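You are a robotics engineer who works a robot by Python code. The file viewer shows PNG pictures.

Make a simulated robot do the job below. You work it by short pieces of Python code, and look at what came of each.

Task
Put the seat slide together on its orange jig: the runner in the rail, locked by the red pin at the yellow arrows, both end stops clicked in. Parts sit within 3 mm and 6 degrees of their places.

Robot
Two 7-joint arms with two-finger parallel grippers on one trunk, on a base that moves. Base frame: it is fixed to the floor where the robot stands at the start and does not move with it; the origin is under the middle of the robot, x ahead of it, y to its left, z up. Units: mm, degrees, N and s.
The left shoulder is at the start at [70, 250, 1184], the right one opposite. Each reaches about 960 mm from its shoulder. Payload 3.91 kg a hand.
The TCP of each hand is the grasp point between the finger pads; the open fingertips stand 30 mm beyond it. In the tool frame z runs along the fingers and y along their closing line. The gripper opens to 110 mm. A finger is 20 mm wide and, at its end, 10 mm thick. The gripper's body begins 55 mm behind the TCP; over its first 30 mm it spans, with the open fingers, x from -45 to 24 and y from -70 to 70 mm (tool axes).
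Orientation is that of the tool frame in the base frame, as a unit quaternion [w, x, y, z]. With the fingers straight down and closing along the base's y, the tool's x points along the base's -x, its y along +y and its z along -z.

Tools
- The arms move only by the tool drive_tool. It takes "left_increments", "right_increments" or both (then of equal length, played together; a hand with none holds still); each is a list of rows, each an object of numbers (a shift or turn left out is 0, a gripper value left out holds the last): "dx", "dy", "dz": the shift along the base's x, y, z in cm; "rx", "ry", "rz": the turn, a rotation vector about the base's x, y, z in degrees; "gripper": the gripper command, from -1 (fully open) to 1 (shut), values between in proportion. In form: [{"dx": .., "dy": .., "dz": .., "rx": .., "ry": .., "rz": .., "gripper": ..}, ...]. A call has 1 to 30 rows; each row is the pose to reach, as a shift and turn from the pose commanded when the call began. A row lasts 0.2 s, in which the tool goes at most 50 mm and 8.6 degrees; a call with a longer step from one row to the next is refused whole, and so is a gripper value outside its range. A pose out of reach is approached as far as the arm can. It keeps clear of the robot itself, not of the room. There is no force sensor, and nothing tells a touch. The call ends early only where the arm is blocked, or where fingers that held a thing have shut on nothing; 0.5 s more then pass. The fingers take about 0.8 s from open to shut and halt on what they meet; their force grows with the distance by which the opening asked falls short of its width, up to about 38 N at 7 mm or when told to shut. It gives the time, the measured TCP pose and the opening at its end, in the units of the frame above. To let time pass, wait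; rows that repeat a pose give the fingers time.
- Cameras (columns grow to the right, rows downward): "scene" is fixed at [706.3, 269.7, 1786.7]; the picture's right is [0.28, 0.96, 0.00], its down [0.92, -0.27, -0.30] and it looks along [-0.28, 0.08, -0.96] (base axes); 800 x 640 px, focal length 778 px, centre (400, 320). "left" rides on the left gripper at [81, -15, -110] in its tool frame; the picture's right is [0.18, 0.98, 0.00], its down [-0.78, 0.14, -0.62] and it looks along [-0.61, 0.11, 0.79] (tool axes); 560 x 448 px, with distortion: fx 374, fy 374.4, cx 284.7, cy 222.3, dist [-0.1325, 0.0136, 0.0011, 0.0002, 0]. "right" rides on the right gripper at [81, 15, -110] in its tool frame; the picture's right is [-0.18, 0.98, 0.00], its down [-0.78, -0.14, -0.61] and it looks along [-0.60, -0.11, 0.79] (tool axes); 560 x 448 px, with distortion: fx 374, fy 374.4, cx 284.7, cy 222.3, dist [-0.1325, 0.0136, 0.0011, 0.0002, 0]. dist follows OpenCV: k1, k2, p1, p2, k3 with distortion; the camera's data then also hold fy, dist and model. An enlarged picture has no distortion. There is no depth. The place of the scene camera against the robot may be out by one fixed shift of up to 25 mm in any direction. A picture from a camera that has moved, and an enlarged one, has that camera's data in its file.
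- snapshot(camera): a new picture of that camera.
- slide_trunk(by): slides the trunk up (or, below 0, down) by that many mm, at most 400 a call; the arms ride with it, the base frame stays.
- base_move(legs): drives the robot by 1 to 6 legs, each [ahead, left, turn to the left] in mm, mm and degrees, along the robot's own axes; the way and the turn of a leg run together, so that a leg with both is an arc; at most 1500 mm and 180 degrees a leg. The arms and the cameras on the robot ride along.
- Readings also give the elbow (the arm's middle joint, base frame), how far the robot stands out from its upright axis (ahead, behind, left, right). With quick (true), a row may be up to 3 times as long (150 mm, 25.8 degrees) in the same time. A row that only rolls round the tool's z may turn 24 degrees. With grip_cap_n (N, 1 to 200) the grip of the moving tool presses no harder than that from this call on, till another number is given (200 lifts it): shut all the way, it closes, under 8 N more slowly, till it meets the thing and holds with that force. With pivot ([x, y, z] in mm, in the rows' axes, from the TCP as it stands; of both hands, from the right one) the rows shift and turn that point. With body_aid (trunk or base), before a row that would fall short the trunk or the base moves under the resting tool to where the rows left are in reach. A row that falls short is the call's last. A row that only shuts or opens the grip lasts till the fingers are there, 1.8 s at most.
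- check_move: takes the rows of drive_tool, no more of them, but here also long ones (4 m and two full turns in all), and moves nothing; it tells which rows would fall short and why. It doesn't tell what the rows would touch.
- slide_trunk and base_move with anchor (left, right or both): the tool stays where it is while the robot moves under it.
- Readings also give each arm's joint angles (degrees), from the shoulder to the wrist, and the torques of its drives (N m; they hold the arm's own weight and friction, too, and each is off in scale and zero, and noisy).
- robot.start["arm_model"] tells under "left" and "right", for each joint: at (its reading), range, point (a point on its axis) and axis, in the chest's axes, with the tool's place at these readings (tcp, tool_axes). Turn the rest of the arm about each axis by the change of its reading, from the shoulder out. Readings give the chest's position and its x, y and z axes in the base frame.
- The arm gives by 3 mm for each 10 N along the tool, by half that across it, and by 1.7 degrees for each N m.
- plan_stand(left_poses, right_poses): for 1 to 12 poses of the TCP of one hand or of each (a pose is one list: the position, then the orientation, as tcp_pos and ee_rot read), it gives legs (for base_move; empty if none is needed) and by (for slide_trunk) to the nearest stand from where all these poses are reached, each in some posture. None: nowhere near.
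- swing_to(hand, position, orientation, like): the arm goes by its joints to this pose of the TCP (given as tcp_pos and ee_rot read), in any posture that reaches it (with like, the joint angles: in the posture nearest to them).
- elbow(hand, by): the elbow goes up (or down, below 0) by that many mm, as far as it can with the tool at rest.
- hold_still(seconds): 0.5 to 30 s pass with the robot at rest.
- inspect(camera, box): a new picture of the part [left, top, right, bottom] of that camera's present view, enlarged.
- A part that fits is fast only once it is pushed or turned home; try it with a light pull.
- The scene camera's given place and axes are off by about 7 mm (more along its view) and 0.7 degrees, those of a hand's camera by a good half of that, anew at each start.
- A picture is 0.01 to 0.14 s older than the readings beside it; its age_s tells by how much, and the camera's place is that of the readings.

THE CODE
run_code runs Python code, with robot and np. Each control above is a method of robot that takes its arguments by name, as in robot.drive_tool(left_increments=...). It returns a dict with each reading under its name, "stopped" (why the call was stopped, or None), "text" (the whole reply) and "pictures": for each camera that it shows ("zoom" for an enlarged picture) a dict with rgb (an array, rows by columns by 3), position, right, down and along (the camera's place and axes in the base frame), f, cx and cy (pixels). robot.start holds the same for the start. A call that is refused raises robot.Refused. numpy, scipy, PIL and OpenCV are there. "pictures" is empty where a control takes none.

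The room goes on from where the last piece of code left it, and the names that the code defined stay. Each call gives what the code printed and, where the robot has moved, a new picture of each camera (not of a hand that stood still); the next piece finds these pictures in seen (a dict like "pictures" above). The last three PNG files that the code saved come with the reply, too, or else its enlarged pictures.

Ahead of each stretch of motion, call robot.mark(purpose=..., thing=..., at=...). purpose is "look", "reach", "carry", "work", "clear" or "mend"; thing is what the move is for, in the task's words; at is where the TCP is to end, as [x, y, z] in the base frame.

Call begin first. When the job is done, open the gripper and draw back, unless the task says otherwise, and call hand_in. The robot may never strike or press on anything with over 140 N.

Request:
begin()

```text
The code runs in /workdir/runs/start0.
clock: 0.0
left_tcp_pos: [338.0, 512.0, 1166.9]
left_ee_rot: [-0.001, -0.001, 1.0, -0.002]
left_width: 109.9
left_joint angles: [31.8, 123.2, -23.0, 121.8, 120.3, -86.0, 15.0]
left_joint torques: [2.78, 15.01, 8.03, -4.65, -0.12, -0.04, 0.19]
left_elbow: [-24.0, 590.4, 1373.6]
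right_tcp_pos: [422.7, 35.1, 1137.9]
right_ee_rot: [0.001, 0.0, 1.0, 0.0]
right_width: 109.9
right_joint angles: [86.9, 9.4, -63.8, 110.3, 96.2, -115.1, 101.6]
right_joint torques: [22.02, -0.63, 8.02, -0.03, -0.04, 0.11, -0.05]
right_elbow: [466.0, -298.6, 1171.1]
trunk travel left (down, up): [-619.0, 321.0]
robot x, y, heading: [-1.4, 1.6, -0.1]
stands out: [532.0, 290.0, 672.0, 370.0]
chest position: [2.3, 1.3, 1183.6]
chest axes: [[1.0, 0.0, -0.0026], [0.0, 1.0, -0.0018], [0.0026, 0.0018, 1.0]]
at 0 s; pictures: scene, right, left
```

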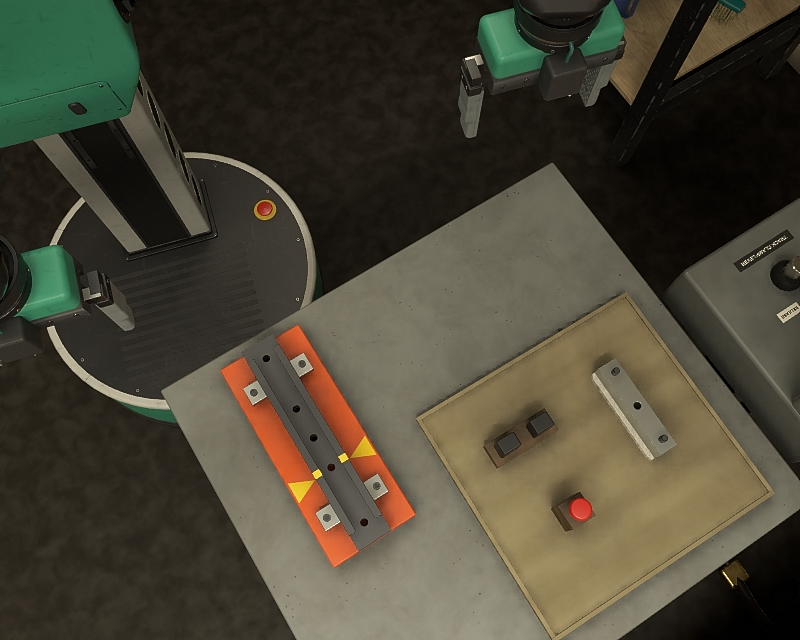

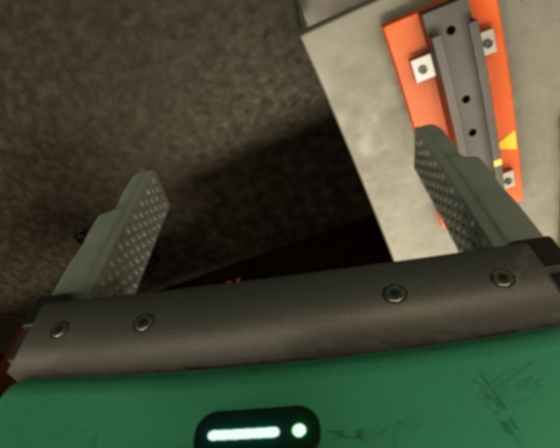

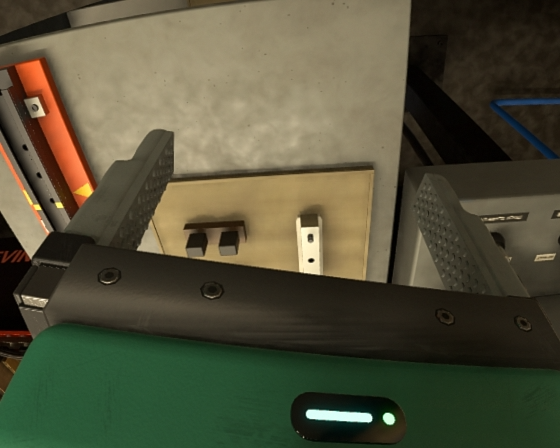

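```python
import cv2, json
from PIL import Image
print(robot.start.keys())
for k,v in robot.start['pictures'].items():
    print(k,{a:b for a,b in v.items() if a!='rgb'})
print(robot.start['arm_model'])
z1=robot.inspect(camera='scene',box=[200,310,440,580])
z2=robot.inspect(camera='scene',box=[470,340,700,550])
z3=robot.inspect(camera='scene',box=[650,170,800,400])
for z in (z1,z2,z3):
    print({a:(b if a!='rgb' else b.shape) for a,b in z['pictures']['zoom'].items()})
```

```text
dict_keys(['stopped', 'text', 'clock', 'left_tcp_pos', 'left_ee_rot', 'left_width', 'left_joint angles', 'left_joint torques', 'left_elbow', 'right_tcp_pos', 'right_ee_rot', 'right_width', 'right_joint angles', 'right_joint torques', 'right_elbow', 'trunk travel left (down, up)', 'robot x, y, heading', 'stands out', 'chest position', 'chest axes', 'pictures', 'arm_model'])
scene {'position': array([ 706.3,  269.7, 1786.7]), 'right': array([0.2822, 0.9594, 0.    ]), 'down': array([ 0.9165, -0.2696, -0.2955]), 'along': array([-0.2835,  0.0834, -0.9553]), 'f': 778.4, 'cx': 400.0, 'cy': 320.0, 'age_s': 0.042}
right {'position': array([ 341. ,   51.7, 1249. ]), 'right': array([ 0.1775,  0.9841, -0.0012]), 'down': array([ 0.7765, -0.1393,  0.6146]), 'along': array([ 0.6046, -0.11  , -0.7889]), 'f': 374.0, 'cx': 284.7, 'cy': 222.3, 'fy': 374.4, 'dist': array([-0.1325,  0.0136,  0.0011,  0.0002,  0.    ]), 'model': 'radial', 'age_s': 0.03}
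left {'position': array([ 258. ,  497.3, 1275.8]), 'right': array([-1.776e-01,  9.841e-01,  5.000e-04]), 'down': array([0.7769, 0.1399, 0.6138]), 'along': array([ 0.604 ,  0.1094, -0.7894]), 'f': 374.0, 'cx': 284.7, 'cy': 222.3, 'fy': 374.4, 'dist': array([-0.1325,  0.0136,  0.0011,  0.0002,  0.    ]), 'model': 'radial', 'age_s': 0.02}
{'left': {'at': [31.84, 123.17, -23.04, 121.76, 120.29, -85.99, 15.01], 'range': [[-66.0, 170.0], [-23.0, 147.0], [-147.0, 147.0], [2.0, 144.0], [-164.0, 164.0], [-115.0, 115.0], [-172.0, 172.0]], 'point': [[66.9, 172.3, 0.8], [66.9, 247.9, 1.0], [32.1, 348.2, 56.8], [-30.0, 586.6, 191.4], [89.2, 572.5, 193.6], [331.7, 507.5, 176.9], [331.9, 507.6, 121.9]], 'axis': [[0.0, -1.0, -0.0018], [0.8481, -0.0009, 0.5298], [0.2899, -0.8362, -0.4655], [0.0761, 0.505, -0.8597], [-0.9637, 0.2585, 0.0665], [-0.2593, -0.9658, -0.0037], [-0.0043, -0.0027, 1.0]], 'slides': [False, False, False, False, False, False, False], 'tcp': [332.5, 508.0, -13.1], 'tool_axes': [[-1.0, 0.0003, -0.0043], [0.0003, 1.0, 0.0027], [0.0043, 0.0027, -1.0]]}, 'right': {'at': [86.87, 9.36, -63.8, 110.35, 96.22, -115.09, 101.63], 'range': [[-66.0, 170.0], [-23.0, 147.0], [-147.0, 147.0], [2.0, 144.0], [-164.0, 164.0], [-115.0, 115.0], [-172.0, 172.0]], 'point': [[66.9, -176.5, 0.2], [66.9, -252.1, 0.1], [185.1, -271.6, -6.1], [464.4, -299.5, -11.8], [462.2, -191.5, 40.6], [415.8, 31.4, 147.7], [416.0, 31.6, 92.7]], 'axis': [[0.0, -1.0, -0.0018], [-0.0519, 0.0018, -0.9987], [0.9854, -0.1626, -0.0515], [-0.0252, -0.4372, 0.899], [-0.1845, 0.8859, 0.4256], [0.9795, 0.2016, 0.005], [0.0045, 0.0027, -1.0]], 'slides': [False, False, False, False, False, False, False], 'tcp': [416.6, 31.9, -42.3], 'tool_axes': [[-1.0, 0.0001, -0.0045], [0.0001, 1.0, 0.0027], [0.0045, 0.0027, -1.0]]}}
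{'position': array([ 706.3,  269.7, 1786.7]), 'right': array([0.2822, 0.9594, 0.    ]), 'down': array([ 0.9165, -0.2696, -0.2955]), 'along': array([-0.2835,  0.0834, -0.9553]), 'f': 1845.1, 'cx': 589.6, 'cy': 23.7, 'age_s': 0.042, 'rgb': (640, 800, 3)}
{'position': array([ 706.3,  269.7, 1786.7]), 'right': array([0.2822, 0.9594, 0.    ]), 'down': array([ 0.9165, -0.2696, -0.2955]), 'along': array([-0.2835,  0.0834, -0.9553]), 'f': 2372.3, 'cx': -163.8, 'cy': -61.0, 'age_s': 0.042, 'rgb': (640, 800, 3)}
{'position': array([ 706.3,  269.7, 1786.7]), 'right': array([0.2822, 0.9594, 0.    ]), 'down': array([ 0.9165, -0.2696, -0.2955]), 'along': array([-0.2835,  0.0834, -0.9553]), 'f': 2166.0, 'cx': -313.0, 'cy': 417.4, 'age_s': 0.042, 'rgb': (640, 800, 3)}
at 0 s; pictures: 002_zoom.png, 003_zoom.png, 004_zoom.png
```

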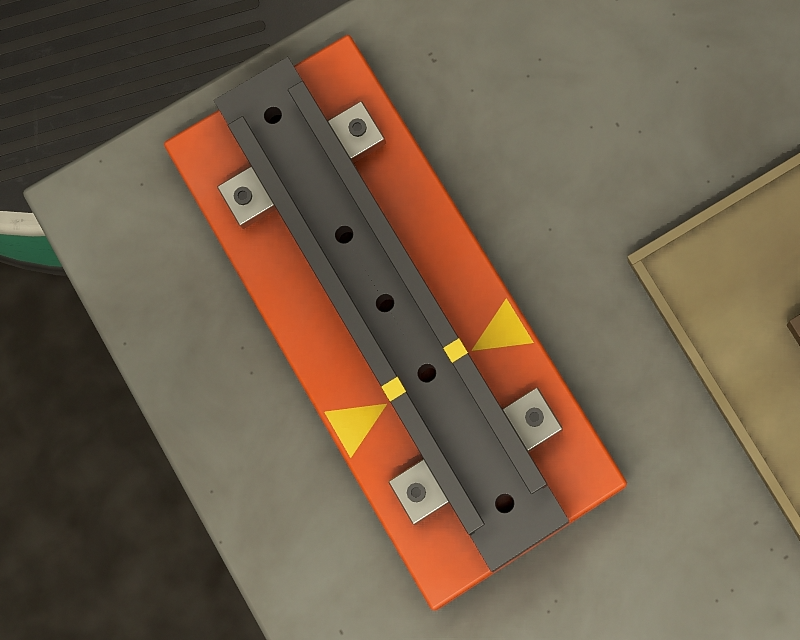

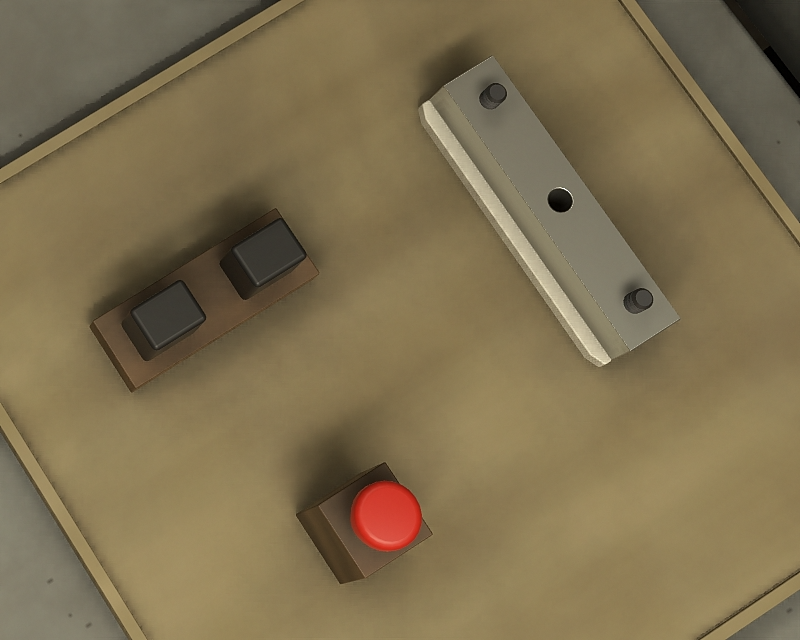

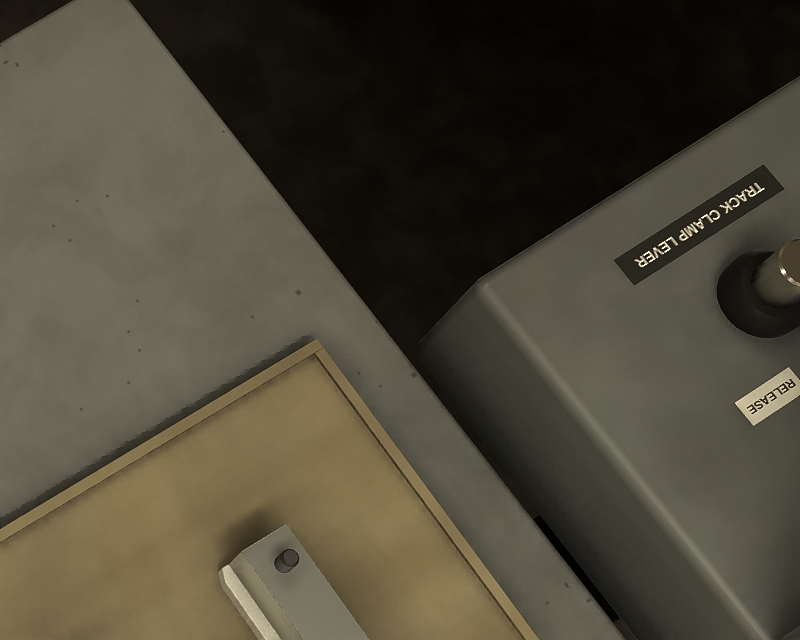

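```python
Z={}
def zoom(name,cam,box):
    r=robot.inspect(camera=cam,box=box); Z[name]=r['pictures']['zoom']; return Z[name]
Z['s_rail']=z1['pictures']['zoom'];Z['s_parts']=z2['pictures']['zoom']
zoom('r_rail','right',[370,0,560,210])
zoom('l_rail','left',[0,50,160,240])
zoom('l_parts','left',[170,185,340,290])
for k in ('r_rail','l_rail','l_parts'): print({a:(b if a!='rgb' else b.shape) for a,b in Z[k].items()})
```

```text
{'position': array([ 341. ,   51.7, 1249. ]), 'right': array([ 0.1775,  0.9841, -0.0012]), 'down': array([ 0.7765, -0.1393,  0.6146]), 'along': array([ 0.6046, -0.11  , -0.7889]), 'f': 674.3, 'cx': -50.9, 'cy': 467.7, 'age_s': 0.03, 'rgb': (445, 560, 3)}
{'position': array([ 258. ,  497.3, 1275.8]), 'right': array([-1.776e-01,  9.841e-01,  5.000e-04]), 'down': array([0.7769, 0.1399, 0.6138]), 'along': array([ 0.604 ,  0.1094, -0.7894]), 'f': 771.4, 'cx': 698.6, 'cy': 406.1, 'age_s': 0.02, 'rgb': (445, 560, 3)}
{'position': array([ 258. ,  497.3, 1275.8]), 'right': array([-1.776e-01,  9.841e-01,  5.000e-04]), 'down': array([0.7769, 0.1399, 0.6138]), 'along': array([ 0.604 ,  0.1094, -0.7894]), 'f': 1215.7, 'cx': 379.1, 'cy': 172.4, 'age_s': 0.02, 'rgb': (445, 560, 3)}
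at 0 s; pictures: 005_zoom.png, 006_zoom.png, 007_zoom.png
```

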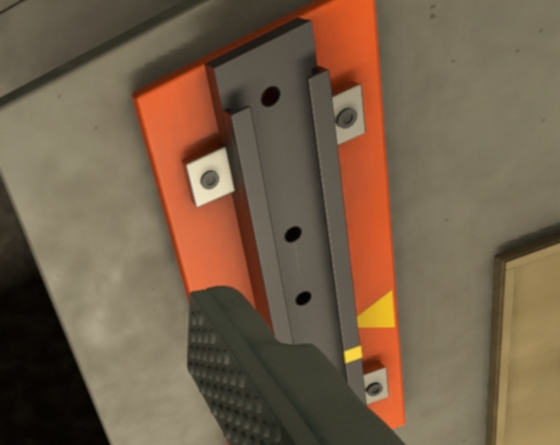

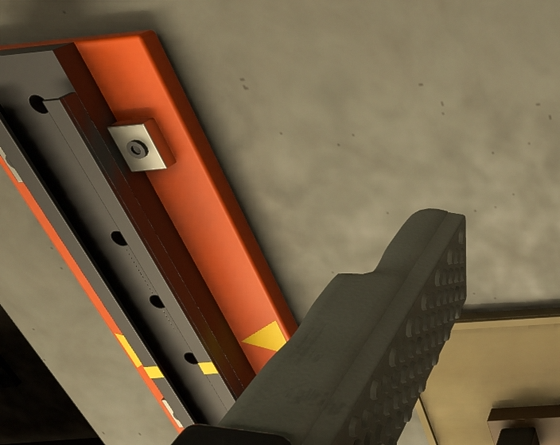

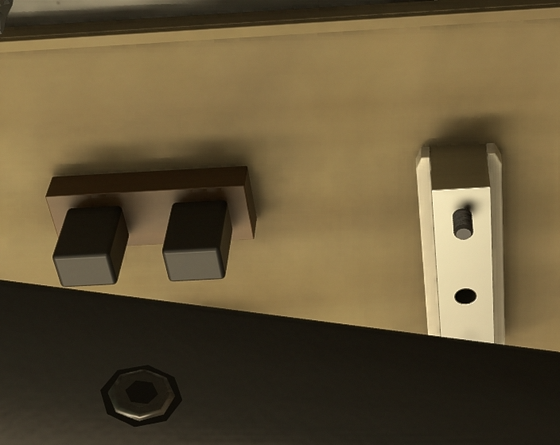

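```python
np.set_printoptions(precision=2,suppress=True,linewidth=160)
def ray(c,u,v):
    fx=c['f'];fy=c.get('fy',fx)
    if c.get('dist') is not None:
        K=np.array([[fx,0,c['cx']],[0,fy,c['cy']],[0,0,1]])
        x,y=cv2.undistortPointsIter(np.array([[[u,v]]],float),K,np.array(c['dist']),None,None,(3,50,1e-9))[0,0]
    else: x=(u-c['cx'])/fx;y=(v-c['cy'])/fy
    d=np.array(c['along'])+x*np.array(c['right'])+y*np.array(c['down'])
    return np.array(c['position'],float),d/np.linalg.norm(d)
def proj(c,P):
    P=np.atleast_2d(P)-c['position']
    X=np.stack([P@c['right'],P@c['down'],P@c['along']],1)
    fx=c['f'];fy=c.get('fy',fx)
    K=np.array([[fx,0,c['cx']],[0,fy,c['cy']],[0,0,1]])
    d=c.get('dist'); d=np.zeros(5) if d is None else np.array(d)
    return cv2.projectPoints(X,np.zeros(3),np.zeros(3),K,d)[0][:,0]
def tri(obs):
    A=np.zeros((3,3));b=np.zeros(3);R=[ray(*o) for o in obs]
    for p,d in R:
        M=np.eye(3)-np.outer(d,d);A+=M;b+=M@p
    X=np.linalg.solve(A,b)
    return X,np.array([np.linalg.norm(np.cross(X-p,d)) for p,d in R])
def onz(c,u,v,z):
    p,d=ray(c,u,v);return p+d*(z-p[2])/d[2]
S,R_,L=Z['s_rail'],Z['r_rail'],Z['l_rail']
pts={'h0':[(S,273,115.5),(R_,270.5,96),(L,38,104)],
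'h1':[(S,344,235),(R_,293,234),(L,119,238)],
'h2':[(S,385,303),(R_,303.5,298),(L,157,301)],
'h3':[(S,426.5,373),(L,192,358)],
'bolt_nl':[(S,357.5,127),(R_,346,118),(L,136.5,149.5)],
'bolt_nr':[(S,243,195.5),(R_,210,180)],
'bolt_fl':[(S,534,416.5),(R_,374,389)],
'jig_nl':[(S,349,36),(L,151,31)],
'jig_nr':[(S,165,144),(R_,135,96)],
'yel_l':[(S,455.5,350),(R_,352.5,354),(L,207.5,368)],
'rail_nl':[(S,289,57.5),(R_,310,22),(L,54,49)],
'lip_nl':[(S,303,82),(R_,329,72),(L,60,99)],
}
for k,o in pts.items():
    print(k,*tri(o), tri(o[1:]) if len(o)==3 else '')
S2,L2=Z['s_parts'],Z['l_parts']
for k,o in {'run_hole':[(S2,560,199.5),(L2,465,296)],'stud':[(S2,497,92.5),(L2,463,231)],'stopA':[(S2,168,314),(L2,85,271)],'stopB':[(S2,269,252),(L2,194,265)],'run_c':[(S2,493,56),(L2,490,187)],'blk':[(S2,277,208),(L2,245,184)]}.items(): print(k,*tri(o))
s0=robot.start['pictures']
print('table corner',tri([(s0['scene'],161,390),(s0['right'],302,36)]))
print('tray corner',tri([(s0['scene'],627,293),(s0['left'],374,169)]))
```

```text
h0 [432.74 188.92 875.53] [9.32 8.71 2.09] (array([428.84, 194.83, 880.27]), array([2.46, 2.46]))
h1 [503.68 208.75 875.74] [9.03 7.88 2.22] (array([499.68, 214.37, 879.8 ]), array([1.67, 1.67]))
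h2 [542.89 219.81 876.04] [8.77 7.35 2.31] (array([538.96, 225.17, 879.67]), array([1.26, 1.26]))
h3 [586.18 225.63 869.28] [4.17 4.17] 
bolt_nl [450.08 228.82 872.17] [9.43 8.35 2.69] (array([446.37, 234.52, 876.36]), array([2.31, 2.31]))
bolt_nr [467.88 162.91 873.56] [8.21 8.21] 
bolt_fl [615.34 272.94 877.  ] [7.3 7.3] 
jig_nl [397.63 229.46 837.93] [3.84 3.84] 
jig_nr [424.9  128.15 854.22] [8.48 8.48] 
yel_l [577.3  247.57 889.63] [8.56 6.78 2.75] (array([573.77, 252.65, 892.5 ]), array([1.14, 1.14]))
rail_nl [404.46 203.94 874.28] [9.47 8.55 2.26] (array([400.88, 209.8 , 878.82]), array([2.21, 2.21]))
lip_nl [423.64 209.2  888.17] [9.75 8.55 2.36] (array([419.89, 215.31, 892.47]), array([1.73, 1.73]))
run_hole [618.06 594.46 882.47] [7.14 7.14]
stud [573.03 582.96 892.37] [7.08 7.08]
stopA [619.92 431.29 895.92] [6.24 6.24]
stopB [608.23 475.87 896.  ] [6.56 6.56]
run_c [557.02 591.06 881.  ] [7.45 7.45]
blk [588.76 492.29 861.92] [6.47 6.47]
table corner (array([424.03,  48.34, 834.66]), array([7.62, 7.62]))
tray corner (array([474.69, 647.7 , 849.25]), array([7.87, 7.87]))
at 0 s; pictures: none, as the robot has not moved
```

```python
zoom('s_run','scene',[570,352,700,464])
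zoom('s_stop','scene',[470,395,580,480])
zoom('s_pin','scene',[520,470,630,550])
```

```text
at 0 s; pictures: 008_zoom.png, 009_zoom.png, 010_zoom.png
```

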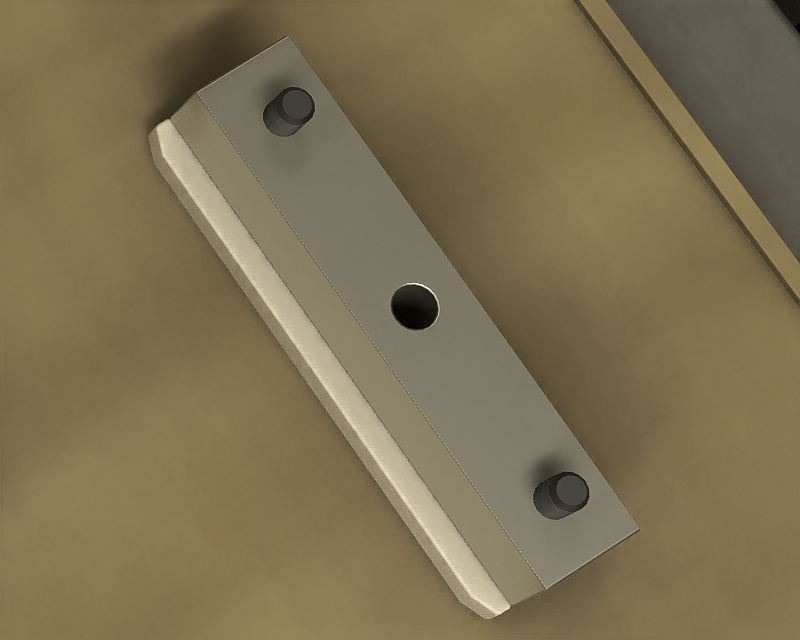

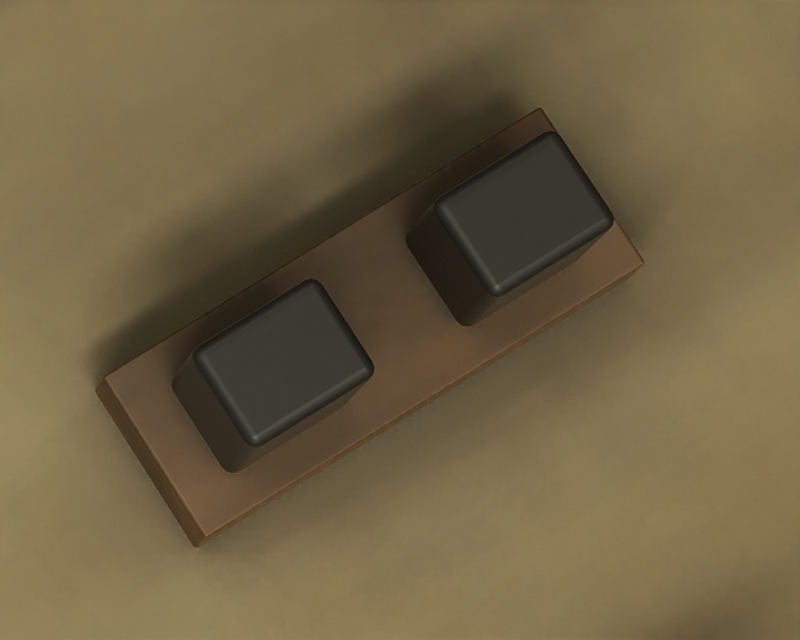

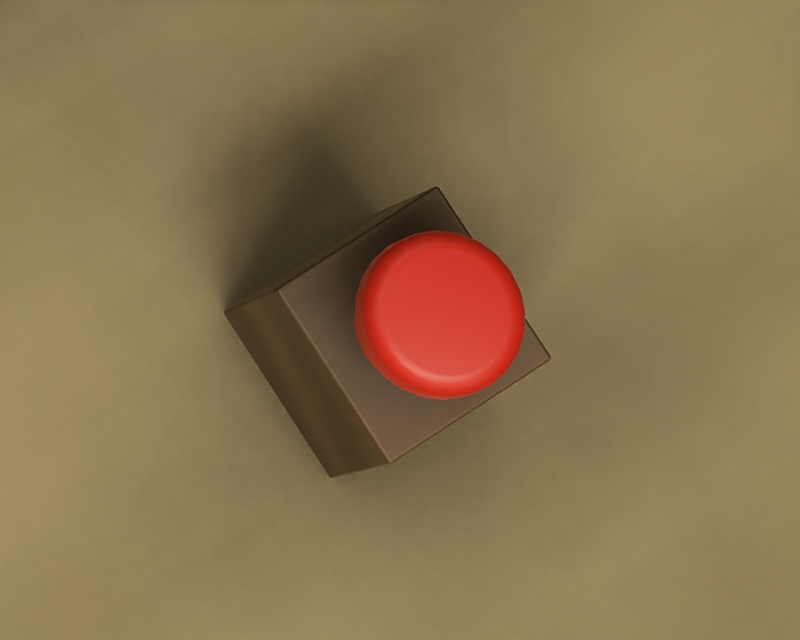

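```python
zoom('s_near','scene',[210,320,340,424])
zoom('s_mid','scene',[260,400,390,504])
zoom('s_far','scene',[295,465,425,569])
```

```text
at 0 s; pictures: 011_zoom.png, 012_zoom.png, 013_zoom.png
```

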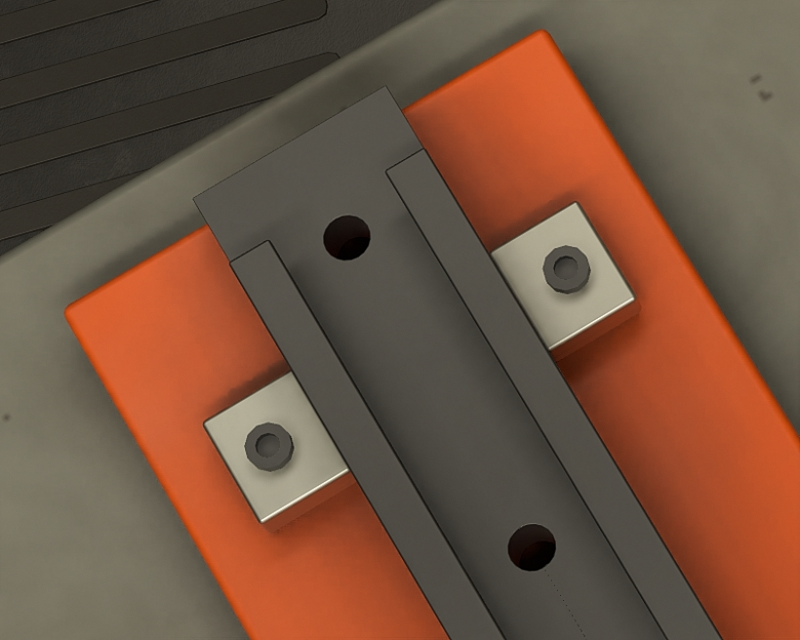

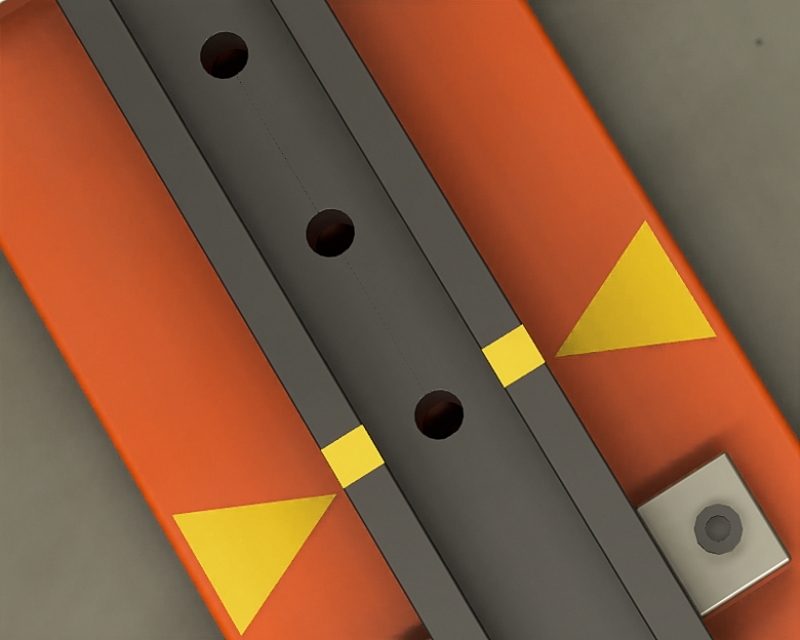

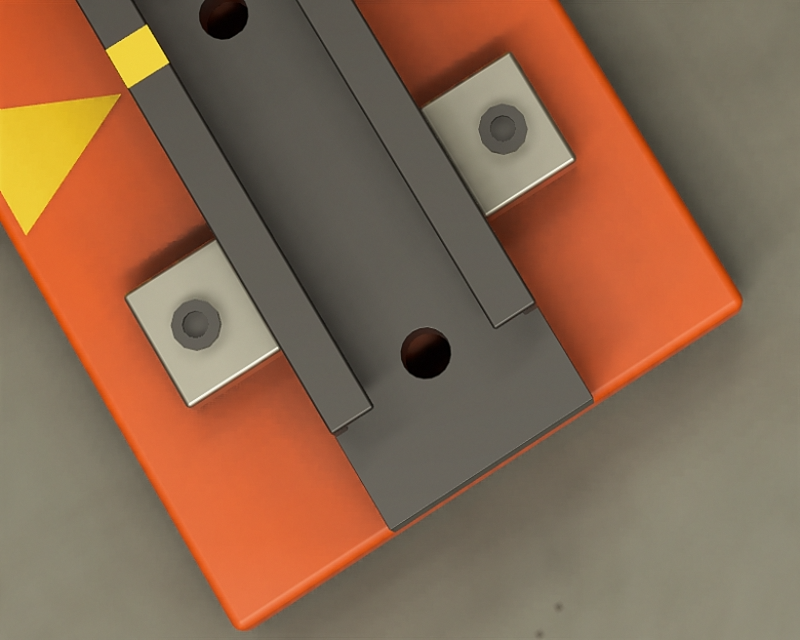

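```python
zoom('l_run','left',[270,205,350,280])
zoom('l_stop','left',[175,205,255,270])
zoom('l_near','left',[0,55,70,125])
```

```text
at 0 s; pictures: 014_zoom.png, 015_zoom.png, 016_zoom.png
```

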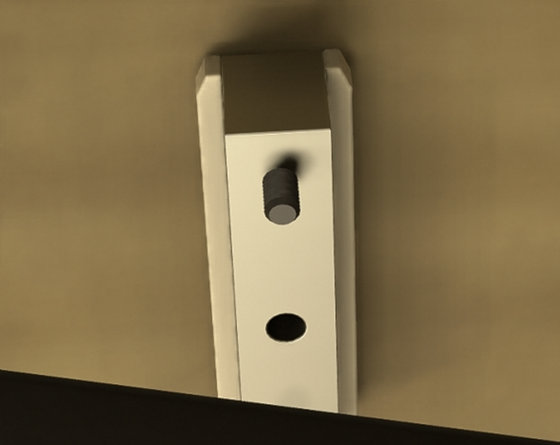

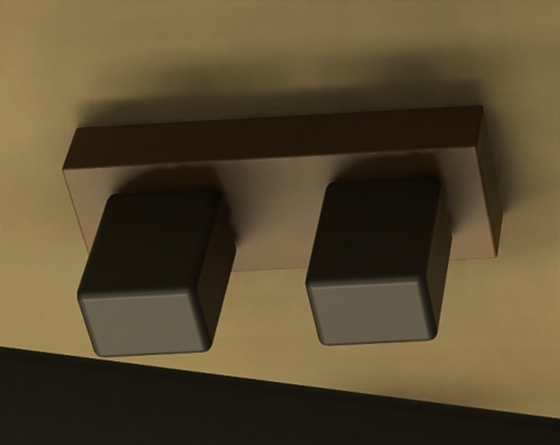

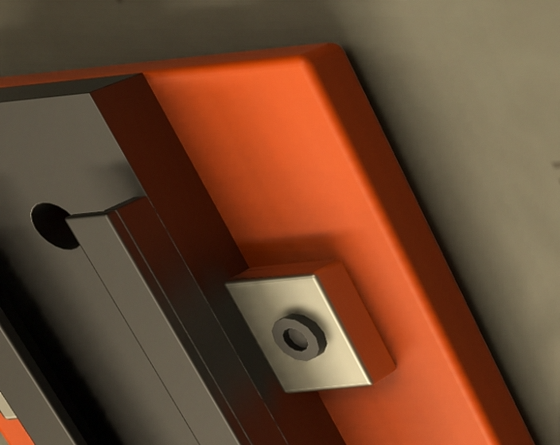

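```python
from scipy.spatial.transform import Rotation as Rot
from scipy.optimize import least_squares
for k in Z: Z[k]['cam']={'s':'scene','l':'left','r':'right'}[k[0]]; Z[k]['st']=Z[k]['cam']+'0'
for k in ('scene','left','right'):
    Z[k+'_0']=dict(s0[k]);Z[k+'_0']['cam']=k;Z[k+'_0']['st']=k+'0'
OBS=[]  # (point, pic, u, v, sigma px)
def add(pic,sig=1.5,**kw):
    for k,(u,v) in kw.items(): OBS.append((k,pic,u,v,sig))
add('s_near',h0=(346.7,237.7),h1=(531.7,547.3),rail_nl=(387,86),rail_nr=(193,198),lip_nl_in=(385.5,172),lip_nl_out=(425,149),lip_nr_in=(269,240),lip_nr_out=(230,263),bolt_nl=(566.5,268),bolt_nr=(268,445.5),cl_nl_a=(577,202),cl_nl_b=(635,299))
add('s_mid',h1=(224,55),h2=(330.3,232.7),h3=(439,414.7),yel_l=(513.5,356),yel_r=(353,456.5),bolt_fl=(717.5,528),arr_l=(555,356.5))
add('s_far',h4=(426,353),lip_fl_in=(495.5,328.5),lip_fl_out=(535,303.5),lip_fr_in=(373,407.5),lip_fr_out=(333,433),rail_fl=(593,398),rail_fr=(390,527))
add('r_rail',h0=(270.5,96),h1=(293,234),h2=(303.5,298),bolt_nl=(346,118),bolt_nr=(210,180),bolt_fl=(374,389),yel_l=(352.5,354),rail_nl=(310,22),rail_nr=(214,69))
add('l_rail',sig=1,yel_l=(207.5,368),yel_r=(154,372),arr_l=(241.5,341.5))
add('l_near',rail_nl=(90,93),lip_nl_in=(65,217),lip_nl_out=(106,213),bolt_nl=(295,338),cl_nl_a=(314,275.5),cl_nl_b=(372,385))
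add('s_run',r_hole=(415,306.3),r_s0=(295.5,104),r_s1=(571.5,490),r_nl=(289,36.5),r_nr=(196.5,92),r_fl=(640,529),r_fr=(546.5,588.5),r_fg_nr=(170,119))
add('l_run',r_hole=(286,327.5),r_s0=(282.3,214),r_nl=(330.5,128.5),r_nr=(225,134),r_fg_nr=(220,74))
add('s_stop',sA=(284,361),sB=(524.5,211),b_nl=(541,108),b_nr=(105,377),b_fl=(644,263),b_fr=(207,536),bb_nr=(96,389))
add('l_stop',sA=(144,324),sB=(372,313),b_nl=(477,146),b_nr=(63,169),b_fl=(497,257),bb_nr=(77,128))
def Rc(c): 
    M=np.stack([c['right'],c['down'],c['along']],1); U,_,V=np.linalg.svd(M); return U@V
def corr(c,e,e2=None):
    R=Rc(c); c2=dict(c)
    if e2 is not None: e=e+e2
    R2=R@Rot.from_rotvec(np.radians(e[3:])).as_matrix()
    c2['position']=c['position']+R@e[:3]; c2['right'],c2['down'],c2['along']=R2.T
    return c2
CE={k:np.zeros(6) for k in ('scene','left','right')}; SE={}; P={}
LEVEL=[['h0','h1','h2','h3','h4','rail_nl','rail_nr','rail_fl','rail_fr'],['lip_nl_in','lip_nl_out','lip_nr_in','lip_nr_out','lip_fl_in','lip_fl_out','lip_fr_in','lip_fr_out','yel_l','yel_r'],['bolt_nl','bolt_nr','bolt_fl'],['cl_nl_a','cl_nl_b'],['r_hole','r_nl','r_nr','r_fl','r_fr'],['r_s0','r_s1'],['sA','sB'],['b_nl','b_nr','b_fl','b_fr']]
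EXTRA=[]
def pj(c,X):
    X=X-c['position']; x=X@c['right']/(X@c['along']); y=X@c['down']/(X@c['along'])
    d=c.get('dist')
    if d is not None:
        r2=x*x+y*y; k=1+d[0]*r2+d[1]*r2*r2
        x,y=x*k+2*d[2]*x*y+d[3]*(r2+2*x*x),y*k+d[2]*(r2+2*y*y)+2*d[3]*x*y
    return np.stack([c['f']*x+c['cx'],c.get('fy',c['f'])*y+c['cy']],-1)
def C(pic):
    c=Z[pic]; return corr(c,CE[c['cam']],SE.get(c['st']))
def BA(verbose=True):
    global COV,IDX
    names=sorted({o[0] for o in OBS}); sts=sorted({Z[o[1]]['st'] for o in OBS if Z[o[1]]['cam']!='scene'})
    for n in names:
        if n not in P:
            o=[x for x in OBS if x[0]==n][0]; P[n]=onz(C(o[1]),o[2],o[3],880)
    cams=['scene','left','right']
    x0=np.concatenate([CE[k] for k in cams]+[SE.get(s,np.zeros(6)) for s in sts]+[P[n] for n in names])
    pics=sorted({o[1] for o in OBS})
    grp={p:[o for o in OBS if o[1]==p] for p in pics}
    def un(x):
        ce={k:x[6*i:6*i+6] for i,k in enumerate(cams)}; se={s:x[18+6*i:24+6*i] for i,s in enumerate(sts)}
        o=18+6*len(sts); return ce,se,{n:x[o+3*i:o+3*i+3] for i,n in enumerate(names)}
    def f(x,rep=False):
        ce,se,pp=un(x); r=[]
        for p in pics:
            c=corr(Z[p],ce[Z[p]['cam']],se.get(Z[p]['st'])); g=grp[p]
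            e=(pj(c,np.array([pp[o[0]] for o in g]))-np.array([o[2:4] for o in g]))/np.array([[o[4]] for o in g])
            r.append(e.ravel())
            if rep:
                for o,ee in zip(g,e):
                    if np.linalg.norm(ee)>2: print('  res',o[0],p,ee*o[4])
        r.append(ce['scene']/[12,12,14,.5,.5,.5]); r.append(ce['left']/[2.2,2.2,3,.3,.3,.3]); r.append(ce['right']/[2.2,2.2,3,.3,.3,.3])
        for s in sts: r.append(se[s]/[.4,.4,.4,.1,.1,.1])
        for g in LEVEL:
            g=[n for n in g if n in pp]
            if g: z=np.array([pp[n][2] for n in g]); r.append((z-z.mean())/0.1)
        for fn in EXTRA: r.append(np.atleast_1d(fn(pp,ce,se)))
        return np.concatenate(r)
    s=least_squares(f,x0,loss='soft_l1',f_scale=2)
    ce,se,pp=un(s.x); CE.update(ce);SE.update(se);P.update(pp); f(s.x,True)
    COV=np.linalg.pinv(s.jac.T@s.jac); sd=un(np.sqrt(np.diag(COV)))
    print('cost',s.cost,len(s.fun)-len(x0))
    for k in cams: print(k,CE[k],sd[0][k])
    for k in sts: print(k,SE[k])
    if verbose:
        for n in names:
            if verbose is True or n.startswith(verbose): print(n,P[n],sd[2][n])
BA()
```

```text
cost 5.265298558600478 57
scene [ 9.8  -6.93 -4.62  0.34 -0.03  0.42] [4.2  6.59 5.77 0.37 0.24 0.23]
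left [-0.37 -0.56 -2.19  0.15 -0.18  0.01] [2.16 1.94 2.54 0.2  0.24 0.21]
right [ 0.41  0.41  2.44 -0.04  0.03 -0.02] [2.14 1.94 2.65 0.26 0.26 0.25]
left0 [-0.01 -0.02 -0.04  0.02 -0.02  0.  ]
right0 [ 0.01  0.01  0.04 -0.    0.   -0.  ]
arr_l [569.68 256.99 865.82] [3.48 2.28 4.74]
b_fl [610.09 502.88 872.77] [3.89 3.07 4.46]
b_fr [631.18 420.27 872.77] [3.96 2.65 4.46]
b_nl [581.14 495.54 872.77] [3.67 2.98 4.46]
b_nr [602.23 412.71 872.77] [3.75 2.58 4.46]
bb_nr [602.18 412.64 859.14] [3.76 2.61 4.62]
bolt_fl [611.12 277.78 878.87] [3.75 2.31 4.5 ]
bolt_nl [445.33 232.05 878.88] [2.73 2.2  4.49]
bolt_nr [463.03 167.58 878.87] [2.85 2.37 4.5 ]
cl_nl_a [432.14 237.38 875.96] [2.67 2.18 4.51]
cl_nl_b [454.65 243.49 875.95] [2.78 2.18 4.51]
h0 [427.85 192.61 882.27] [2.67 2.27 4.45]
h1 [498.09 211.95 882.28] [3.01 2.25 4.45]
h2 [537.15 222.76 882.28] [3.25 2.27 4.45]
h3 [576.2  233.52 882.28] [3.51 2.3  4.45]
h4 [646.52 252.97 882.28] [4.   2.38 4.45]
lip_fl_in [646.79 266.65 894.32] [4.   2.36 4.39]
lip_fl_out [644.62 274.79 894.32] [3.98 2.35 4.39]
lip_fr_in [653.71 241.5  894.32] [4.05 2.39 4.39]
lip_fr_out [655.91 233.35 894.32] [4.07 2.41 4.39]
lip_nl_in [420.85 204.15 894.31] [2.62 2.24 4.39]
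lip_nl_out [418.55 212.48 894.32] [2.61 2.21 4.39]
lip_nr_in [427.65 179.18 894.32] [2.68 2.32 4.39]
lip_nr_out [429.94 170.88 894.32] [2.7  2.35 4.39]
r_fg_nr [556.79 570.71 866.8 ] [3.61 3.48 4.54]
r_fl [667.74 624.01 889.4 ] [4.44 3.93 4.32]
r_fr [673.39 601.27 889.4 ] [4.45 3.77 4.32]
r_hole [612.06 597.54 889.41] [4.02 3.69 4.32]
r_nl [550.92 593.96 889.4 ] [3.58 3.6  4.32]
r_nr [556.55 571.05 889.4 ] [3.59 3.43 4.32]
r_s0 [566.88 585.7  901.92] [3.68 3.53 4.23]
r_s1 [657.05 609.18 901.92] [4.33 3.79 4.24]
rail_fl [663.1  280.15 882.28] [4.13 2.39 4.45]
rail_fr [674.19 238.21 882.28] [4.21 2.44 4.45]
rail_nl [400.07 207.62 882.27] [2.54 2.23 4.45]
rail_nr [411.3  165.5  882.28] [2.61 2.35 4.45]
sA [611.54 435.66 905.4 ] [3.81 2.65 4.2 ]
sB [600.27 479.8  905.42] [3.77 2.86 4.2 ]
yel_l [571.51 250.25 894.33] [3.47 2.26 4.39]
yel_r [580.69 216.94 894.31] [3.54 2.33 4.39]
at 0 s; pictures: none, as the robot has not moved
```

```python
def q2R(q): return Rot.from_quat([q[1],q[2],q[3],q[0]])
R0=Rot.from_matrix(np.diag([-1.,1,-1]))
def Ryaw(y): return Rot.from_euler('z',y,degrees=True)*R0
cmd={'p':np.array(robot.start['left_tcp_pos'],float),'R':q2R(robot.start['left_ee_rot']),'g':-1.0}
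print(repr(robot.start['left_ee_rot']),repr(robot.start['left_tcp_pos']))
def g_of(w): return float(np.clip(1-2*w/110,-1,1))
LOG=[]
def mkrows(way,R=None,w=None,step=40,n=None,ease=True,gspan=(0,1)):
    pts=np.vstack([cmd['p']]+[np.array(p,float) for p in way])
    d=np.r_[0,np.cumsum(np.linalg.norm(np.diff(pts,axis=0),axis=1))]
    R=cmd['R'] if R is None else R
    rv=np.degrees((R*cmd['R'].inv()).as_rotvec())
    k=1.35 if ease else 1
    if n is None: n=int(max(1,np.ceil(k*d[-1]/step),np.ceil(k*np.linalg.norm(rv)/7)))
    t=np.arange(1,n+1)/n
    s=t-0.35*np.sin(2*np.pi*t)/(2*np.pi) if ease else t
    rows=[]
    for si,ti in zip(s,t):
        p=np.array([np.interp(si*d[-1],d,pts[:,j]) for j in range(3)])-cmd['p']
        r=dict(dx=p[0]/10,dy=p[1]/10,dz=p[2]/10,rx=rv[0]*si,ry=rv[1]*si,rz=rv[2]*si)
        if w is not None: r['gripper']=cmd['g']+(g_of(w)-cmd['g'])*np.clip((ti-gspan[0])/(gspan[1]-gspan[0]),0,1)
        rows.append({a:float(b) for a,b in r.items()})
    return rows,pts[-1],R
def report(r):
    global last
    last=r; p=np.array(r['left_tcp_pos']); R=q2R(r['left_ee_rot'])
    LOG.append((r['clock'],cmd['p'].copy(),p,R,r['left_width'],np.array(r['left_joint torques']),np.array(r['left_joint angles'])))
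    print('t',r['clock'],'stopped',r['stopped'],'cmd',cmd['p'],'tcp',p,'err',p-cmd['p'],'rot',(R*R0.inv()).as_euler('xyz',degrees=True),'w',r['left_width'])
    print('   q',np.array(r['left_joint angles']),'tq',np.array(r['left_joint torques']),'chest',r['chest position'],'base',r['robot x, y, heading'])
def go(way,R=None,w=None,cap=None,**kw):
    rows,p,R=mkrows(way,R,w,**kw)
    r=robot.drive_tool(left_increments=rows,**({'grip_cap_n':cap} if cap else {}))
    cmd['p']=p;cmd['R']=R
    if w is not None: cmd['g']=g_of(w)
    report(r); return r
def grip(w,cap=None):
    r=robot.drive_tool(left_increments=[{'gripper':g_of(w)}],**({'grip_cap_n':cap} if cap else {})); cmd['g']=g_of(w); report(r); return r
def bez(*c,n=40):
    c=np.array([cmd['p']]+[np.array(x,float) for x in c]); from math import comb
    m=len(c)-1; t=np.linspace(0,1,n+1)[1:,None]
    return list(sum(comb(m,i)*t**i*(1-t)**(m-i)*c[i] for i in range(m+1)))
def U(y): return np.array([np.cos(np.radians(y)),np.sin(np.radians(y)),0])
def V(y): return U(y+90)
def ang(a,b): d=P[b]-P[a]; return np.degrees(np.arctan2(d[1],d[0]))
print(ang('r_nl','r_fl'),ang('r_nr','r_fr'),ang('h0','h4'),ang('sA','sB')-90)
yr=14.5
tg=P['r_hole']-12*U(yr); tg[2]=985
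way=bez([520,575,1120],tg+[0,0,60],tg)
rows,_,_=mkrows(way,Ryaw(yr),56)
print(robot.check_move(left_increments=rows)['text'])
robot.mark(purpose='reach',thing='runner',at=[float(tg[0]),float(tg[1]),904.])
r=go(way,Ryaw(yr),56)
print(r['text'])
```

```text
[-0.001, -0.001, 1.0, -0.002] [338.0, 512.0, 1166.9]
14.426228257706118 14.5008612522247 15.431091842126015 14.322826690744662
every row is in reach
t 3.6 stopped None cmd [600.44 594.54 985.  ] tcp [599.3 596.7 985.7] err [-1.14  2.16  0.7 ] rot [ 0.45 -0.06 14.25] w 56.2
   q [-47.5 124.7  18.4  77.6 122.2 -64.4  14.5] tq [17.91 12.04  7.64 -4.64 -0.17  0.    0.11] chest [5.3, 1.5, 1183.6] base [-1.4, 1.6, -0.1]
clock: 3.6
left_tcp_pos: [599.3, 596.7, 985.7]
left_ee_rot: [0.0, -0.124, 0.992, 0.004]
left_width: 56.2
left_joint angles: [-47.5, 124.7, 18.4, 77.6, 122.2, -64.4, 14.5]
left_joint torques: [17.91, 12.04, 7.64, -4.64, -0.17, 0.0, 0.11]
left_elbow: [255.9, 575.2, 1324.0]
right_tcp_pos: [422.7, 35.1, 1138.2]
right_ee_rot: [0.0, 0.0, 1.0, -0.001]
right_width: 109.9
right_joint angles: [86.9, 9.3, -63.8, 110.5, 96.4, -115.1, 101.9]
right_joint torques: [22.4, -0.9, 8.04, -0.11, -0.06, 0.19, -0.03]
right_elbow: [468.5, -294.2, 1173.1]
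left joints allow a turn about the tool's z of: [190.0, -180.0]
trunk travel left (down, up): [-619.0, 321.0]
robot x, y, heading: [-1.4, 1.6, -0.1]
stands out: [646.0, 290.0, 660.0, 370.0]
chest position: [5.3, 1.5, 1183.6]
chest axes: [[1.0, 0.0, -0.0037], [0.0, 1.0, -0.0018], [0.0037, 0.0018, 1.0]]
at 4 s; pictures: scene, left
```

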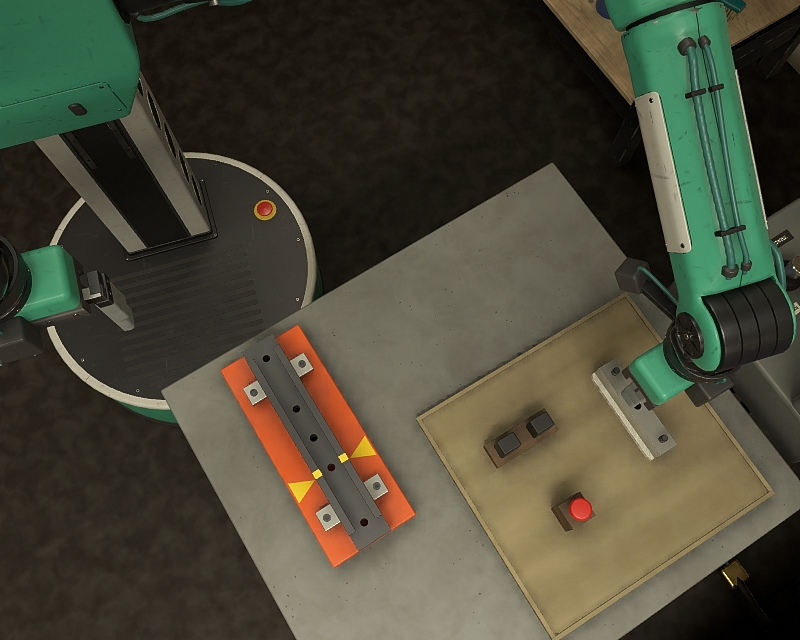

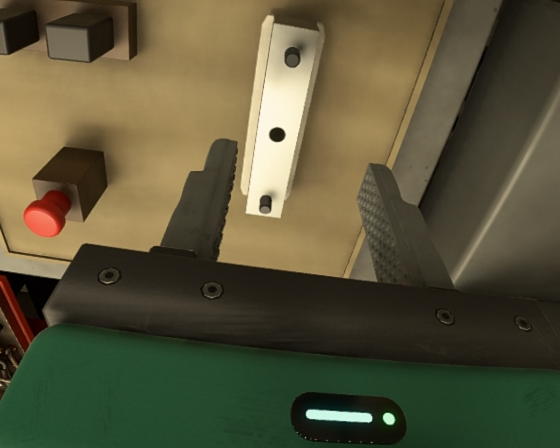

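```python
def zoom(name,cam,box,st=None):
    r=robot.inspect(camera=cam,box=box); Z[name]=dict(r['pictures']['zoom']); Z[name]['cam']=cam; Z[name]['st']=st or 'scene0'; return Z[name]
def keep(name,cam,st=None):
    Z[name]=dict(seen[cam]); Z[name]['cam']=cam; Z[name]['st']=st or 'scene0'
keep('l1','left','left1')
zoom('l1_a','left',[210,0,370,150],'left1')
zoom('l1_b','left',[200,115,340,227],'left1')
zoom('l1_pin','left',[10,135,130,245],'left1')
print({a:b for a,b in Z['l1'].items() if a!='rgb'})
print({a:b for a,b in Z['l1_a'].items() if a!='rgb'})
```

```text
{'position': array([ 524.8,  560.2, 1094.5]), 'right': array([-0.42,  0.91,  0.01]), 'down': array([0.72, 0.32, 0.62]), 'along': array([ 0.56,  0.26, -0.79]), 'f': 374.0, 'cx': 284.7, 'cy': 222.3, 'fy': 374.4, 'dist': array([-0.13,  0.01,  0.  ,  0.  ,  0.  ]), 'model': 'radial', 'age_s': 0.046, 'cam': 'left', 'st': 'left1'}
{'position': array([ 524.8,  560.2, 1094.5]), 'right': array([-0.42,  0.91,  0.01]), 'down': array([0.72, 0.32, 0.62]), 'along': array([ 0.56,  0.26, -0.79]), 'f': 1018.8, 'cx': 264.5, 'cy': 643.3, 'age_s': 0.046, 'cam': 'left', 'st': 'left1'}
at 4 s; pictures: 020_zoom.png, 021_zoom.png, 022_zoom.png
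```

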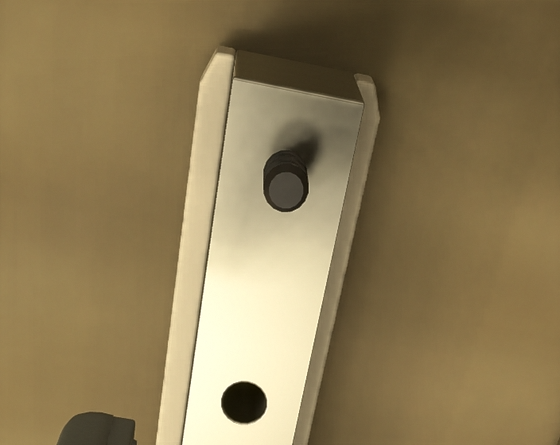

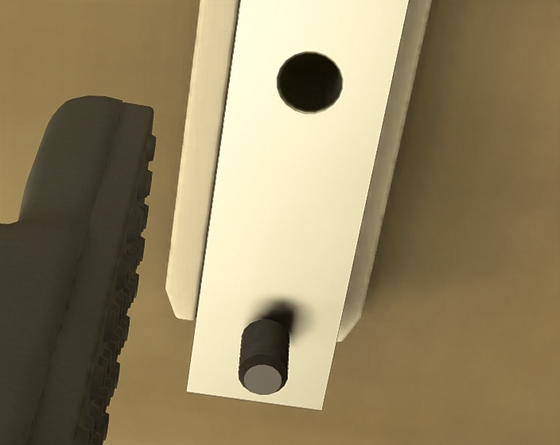

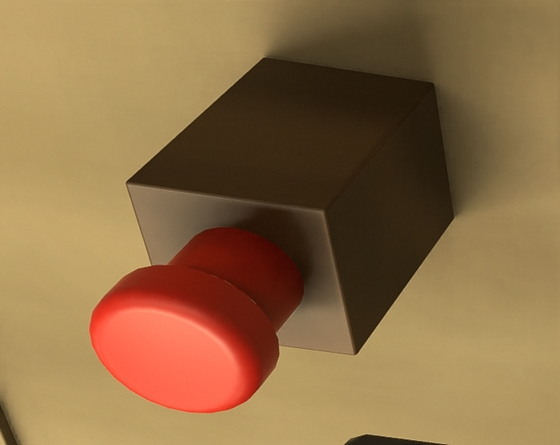

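```python
zoom('l1_stop','left',[0,0,150,90],'left1')
zoom('l1_f','left',[180,110,430,290],'left1')
zoom('s1_f','scene',[590,320,720,424])
```

```text
at 4 s; pictures: 023_zoom.png, 024_zoom.png, 025_zoom.png
```

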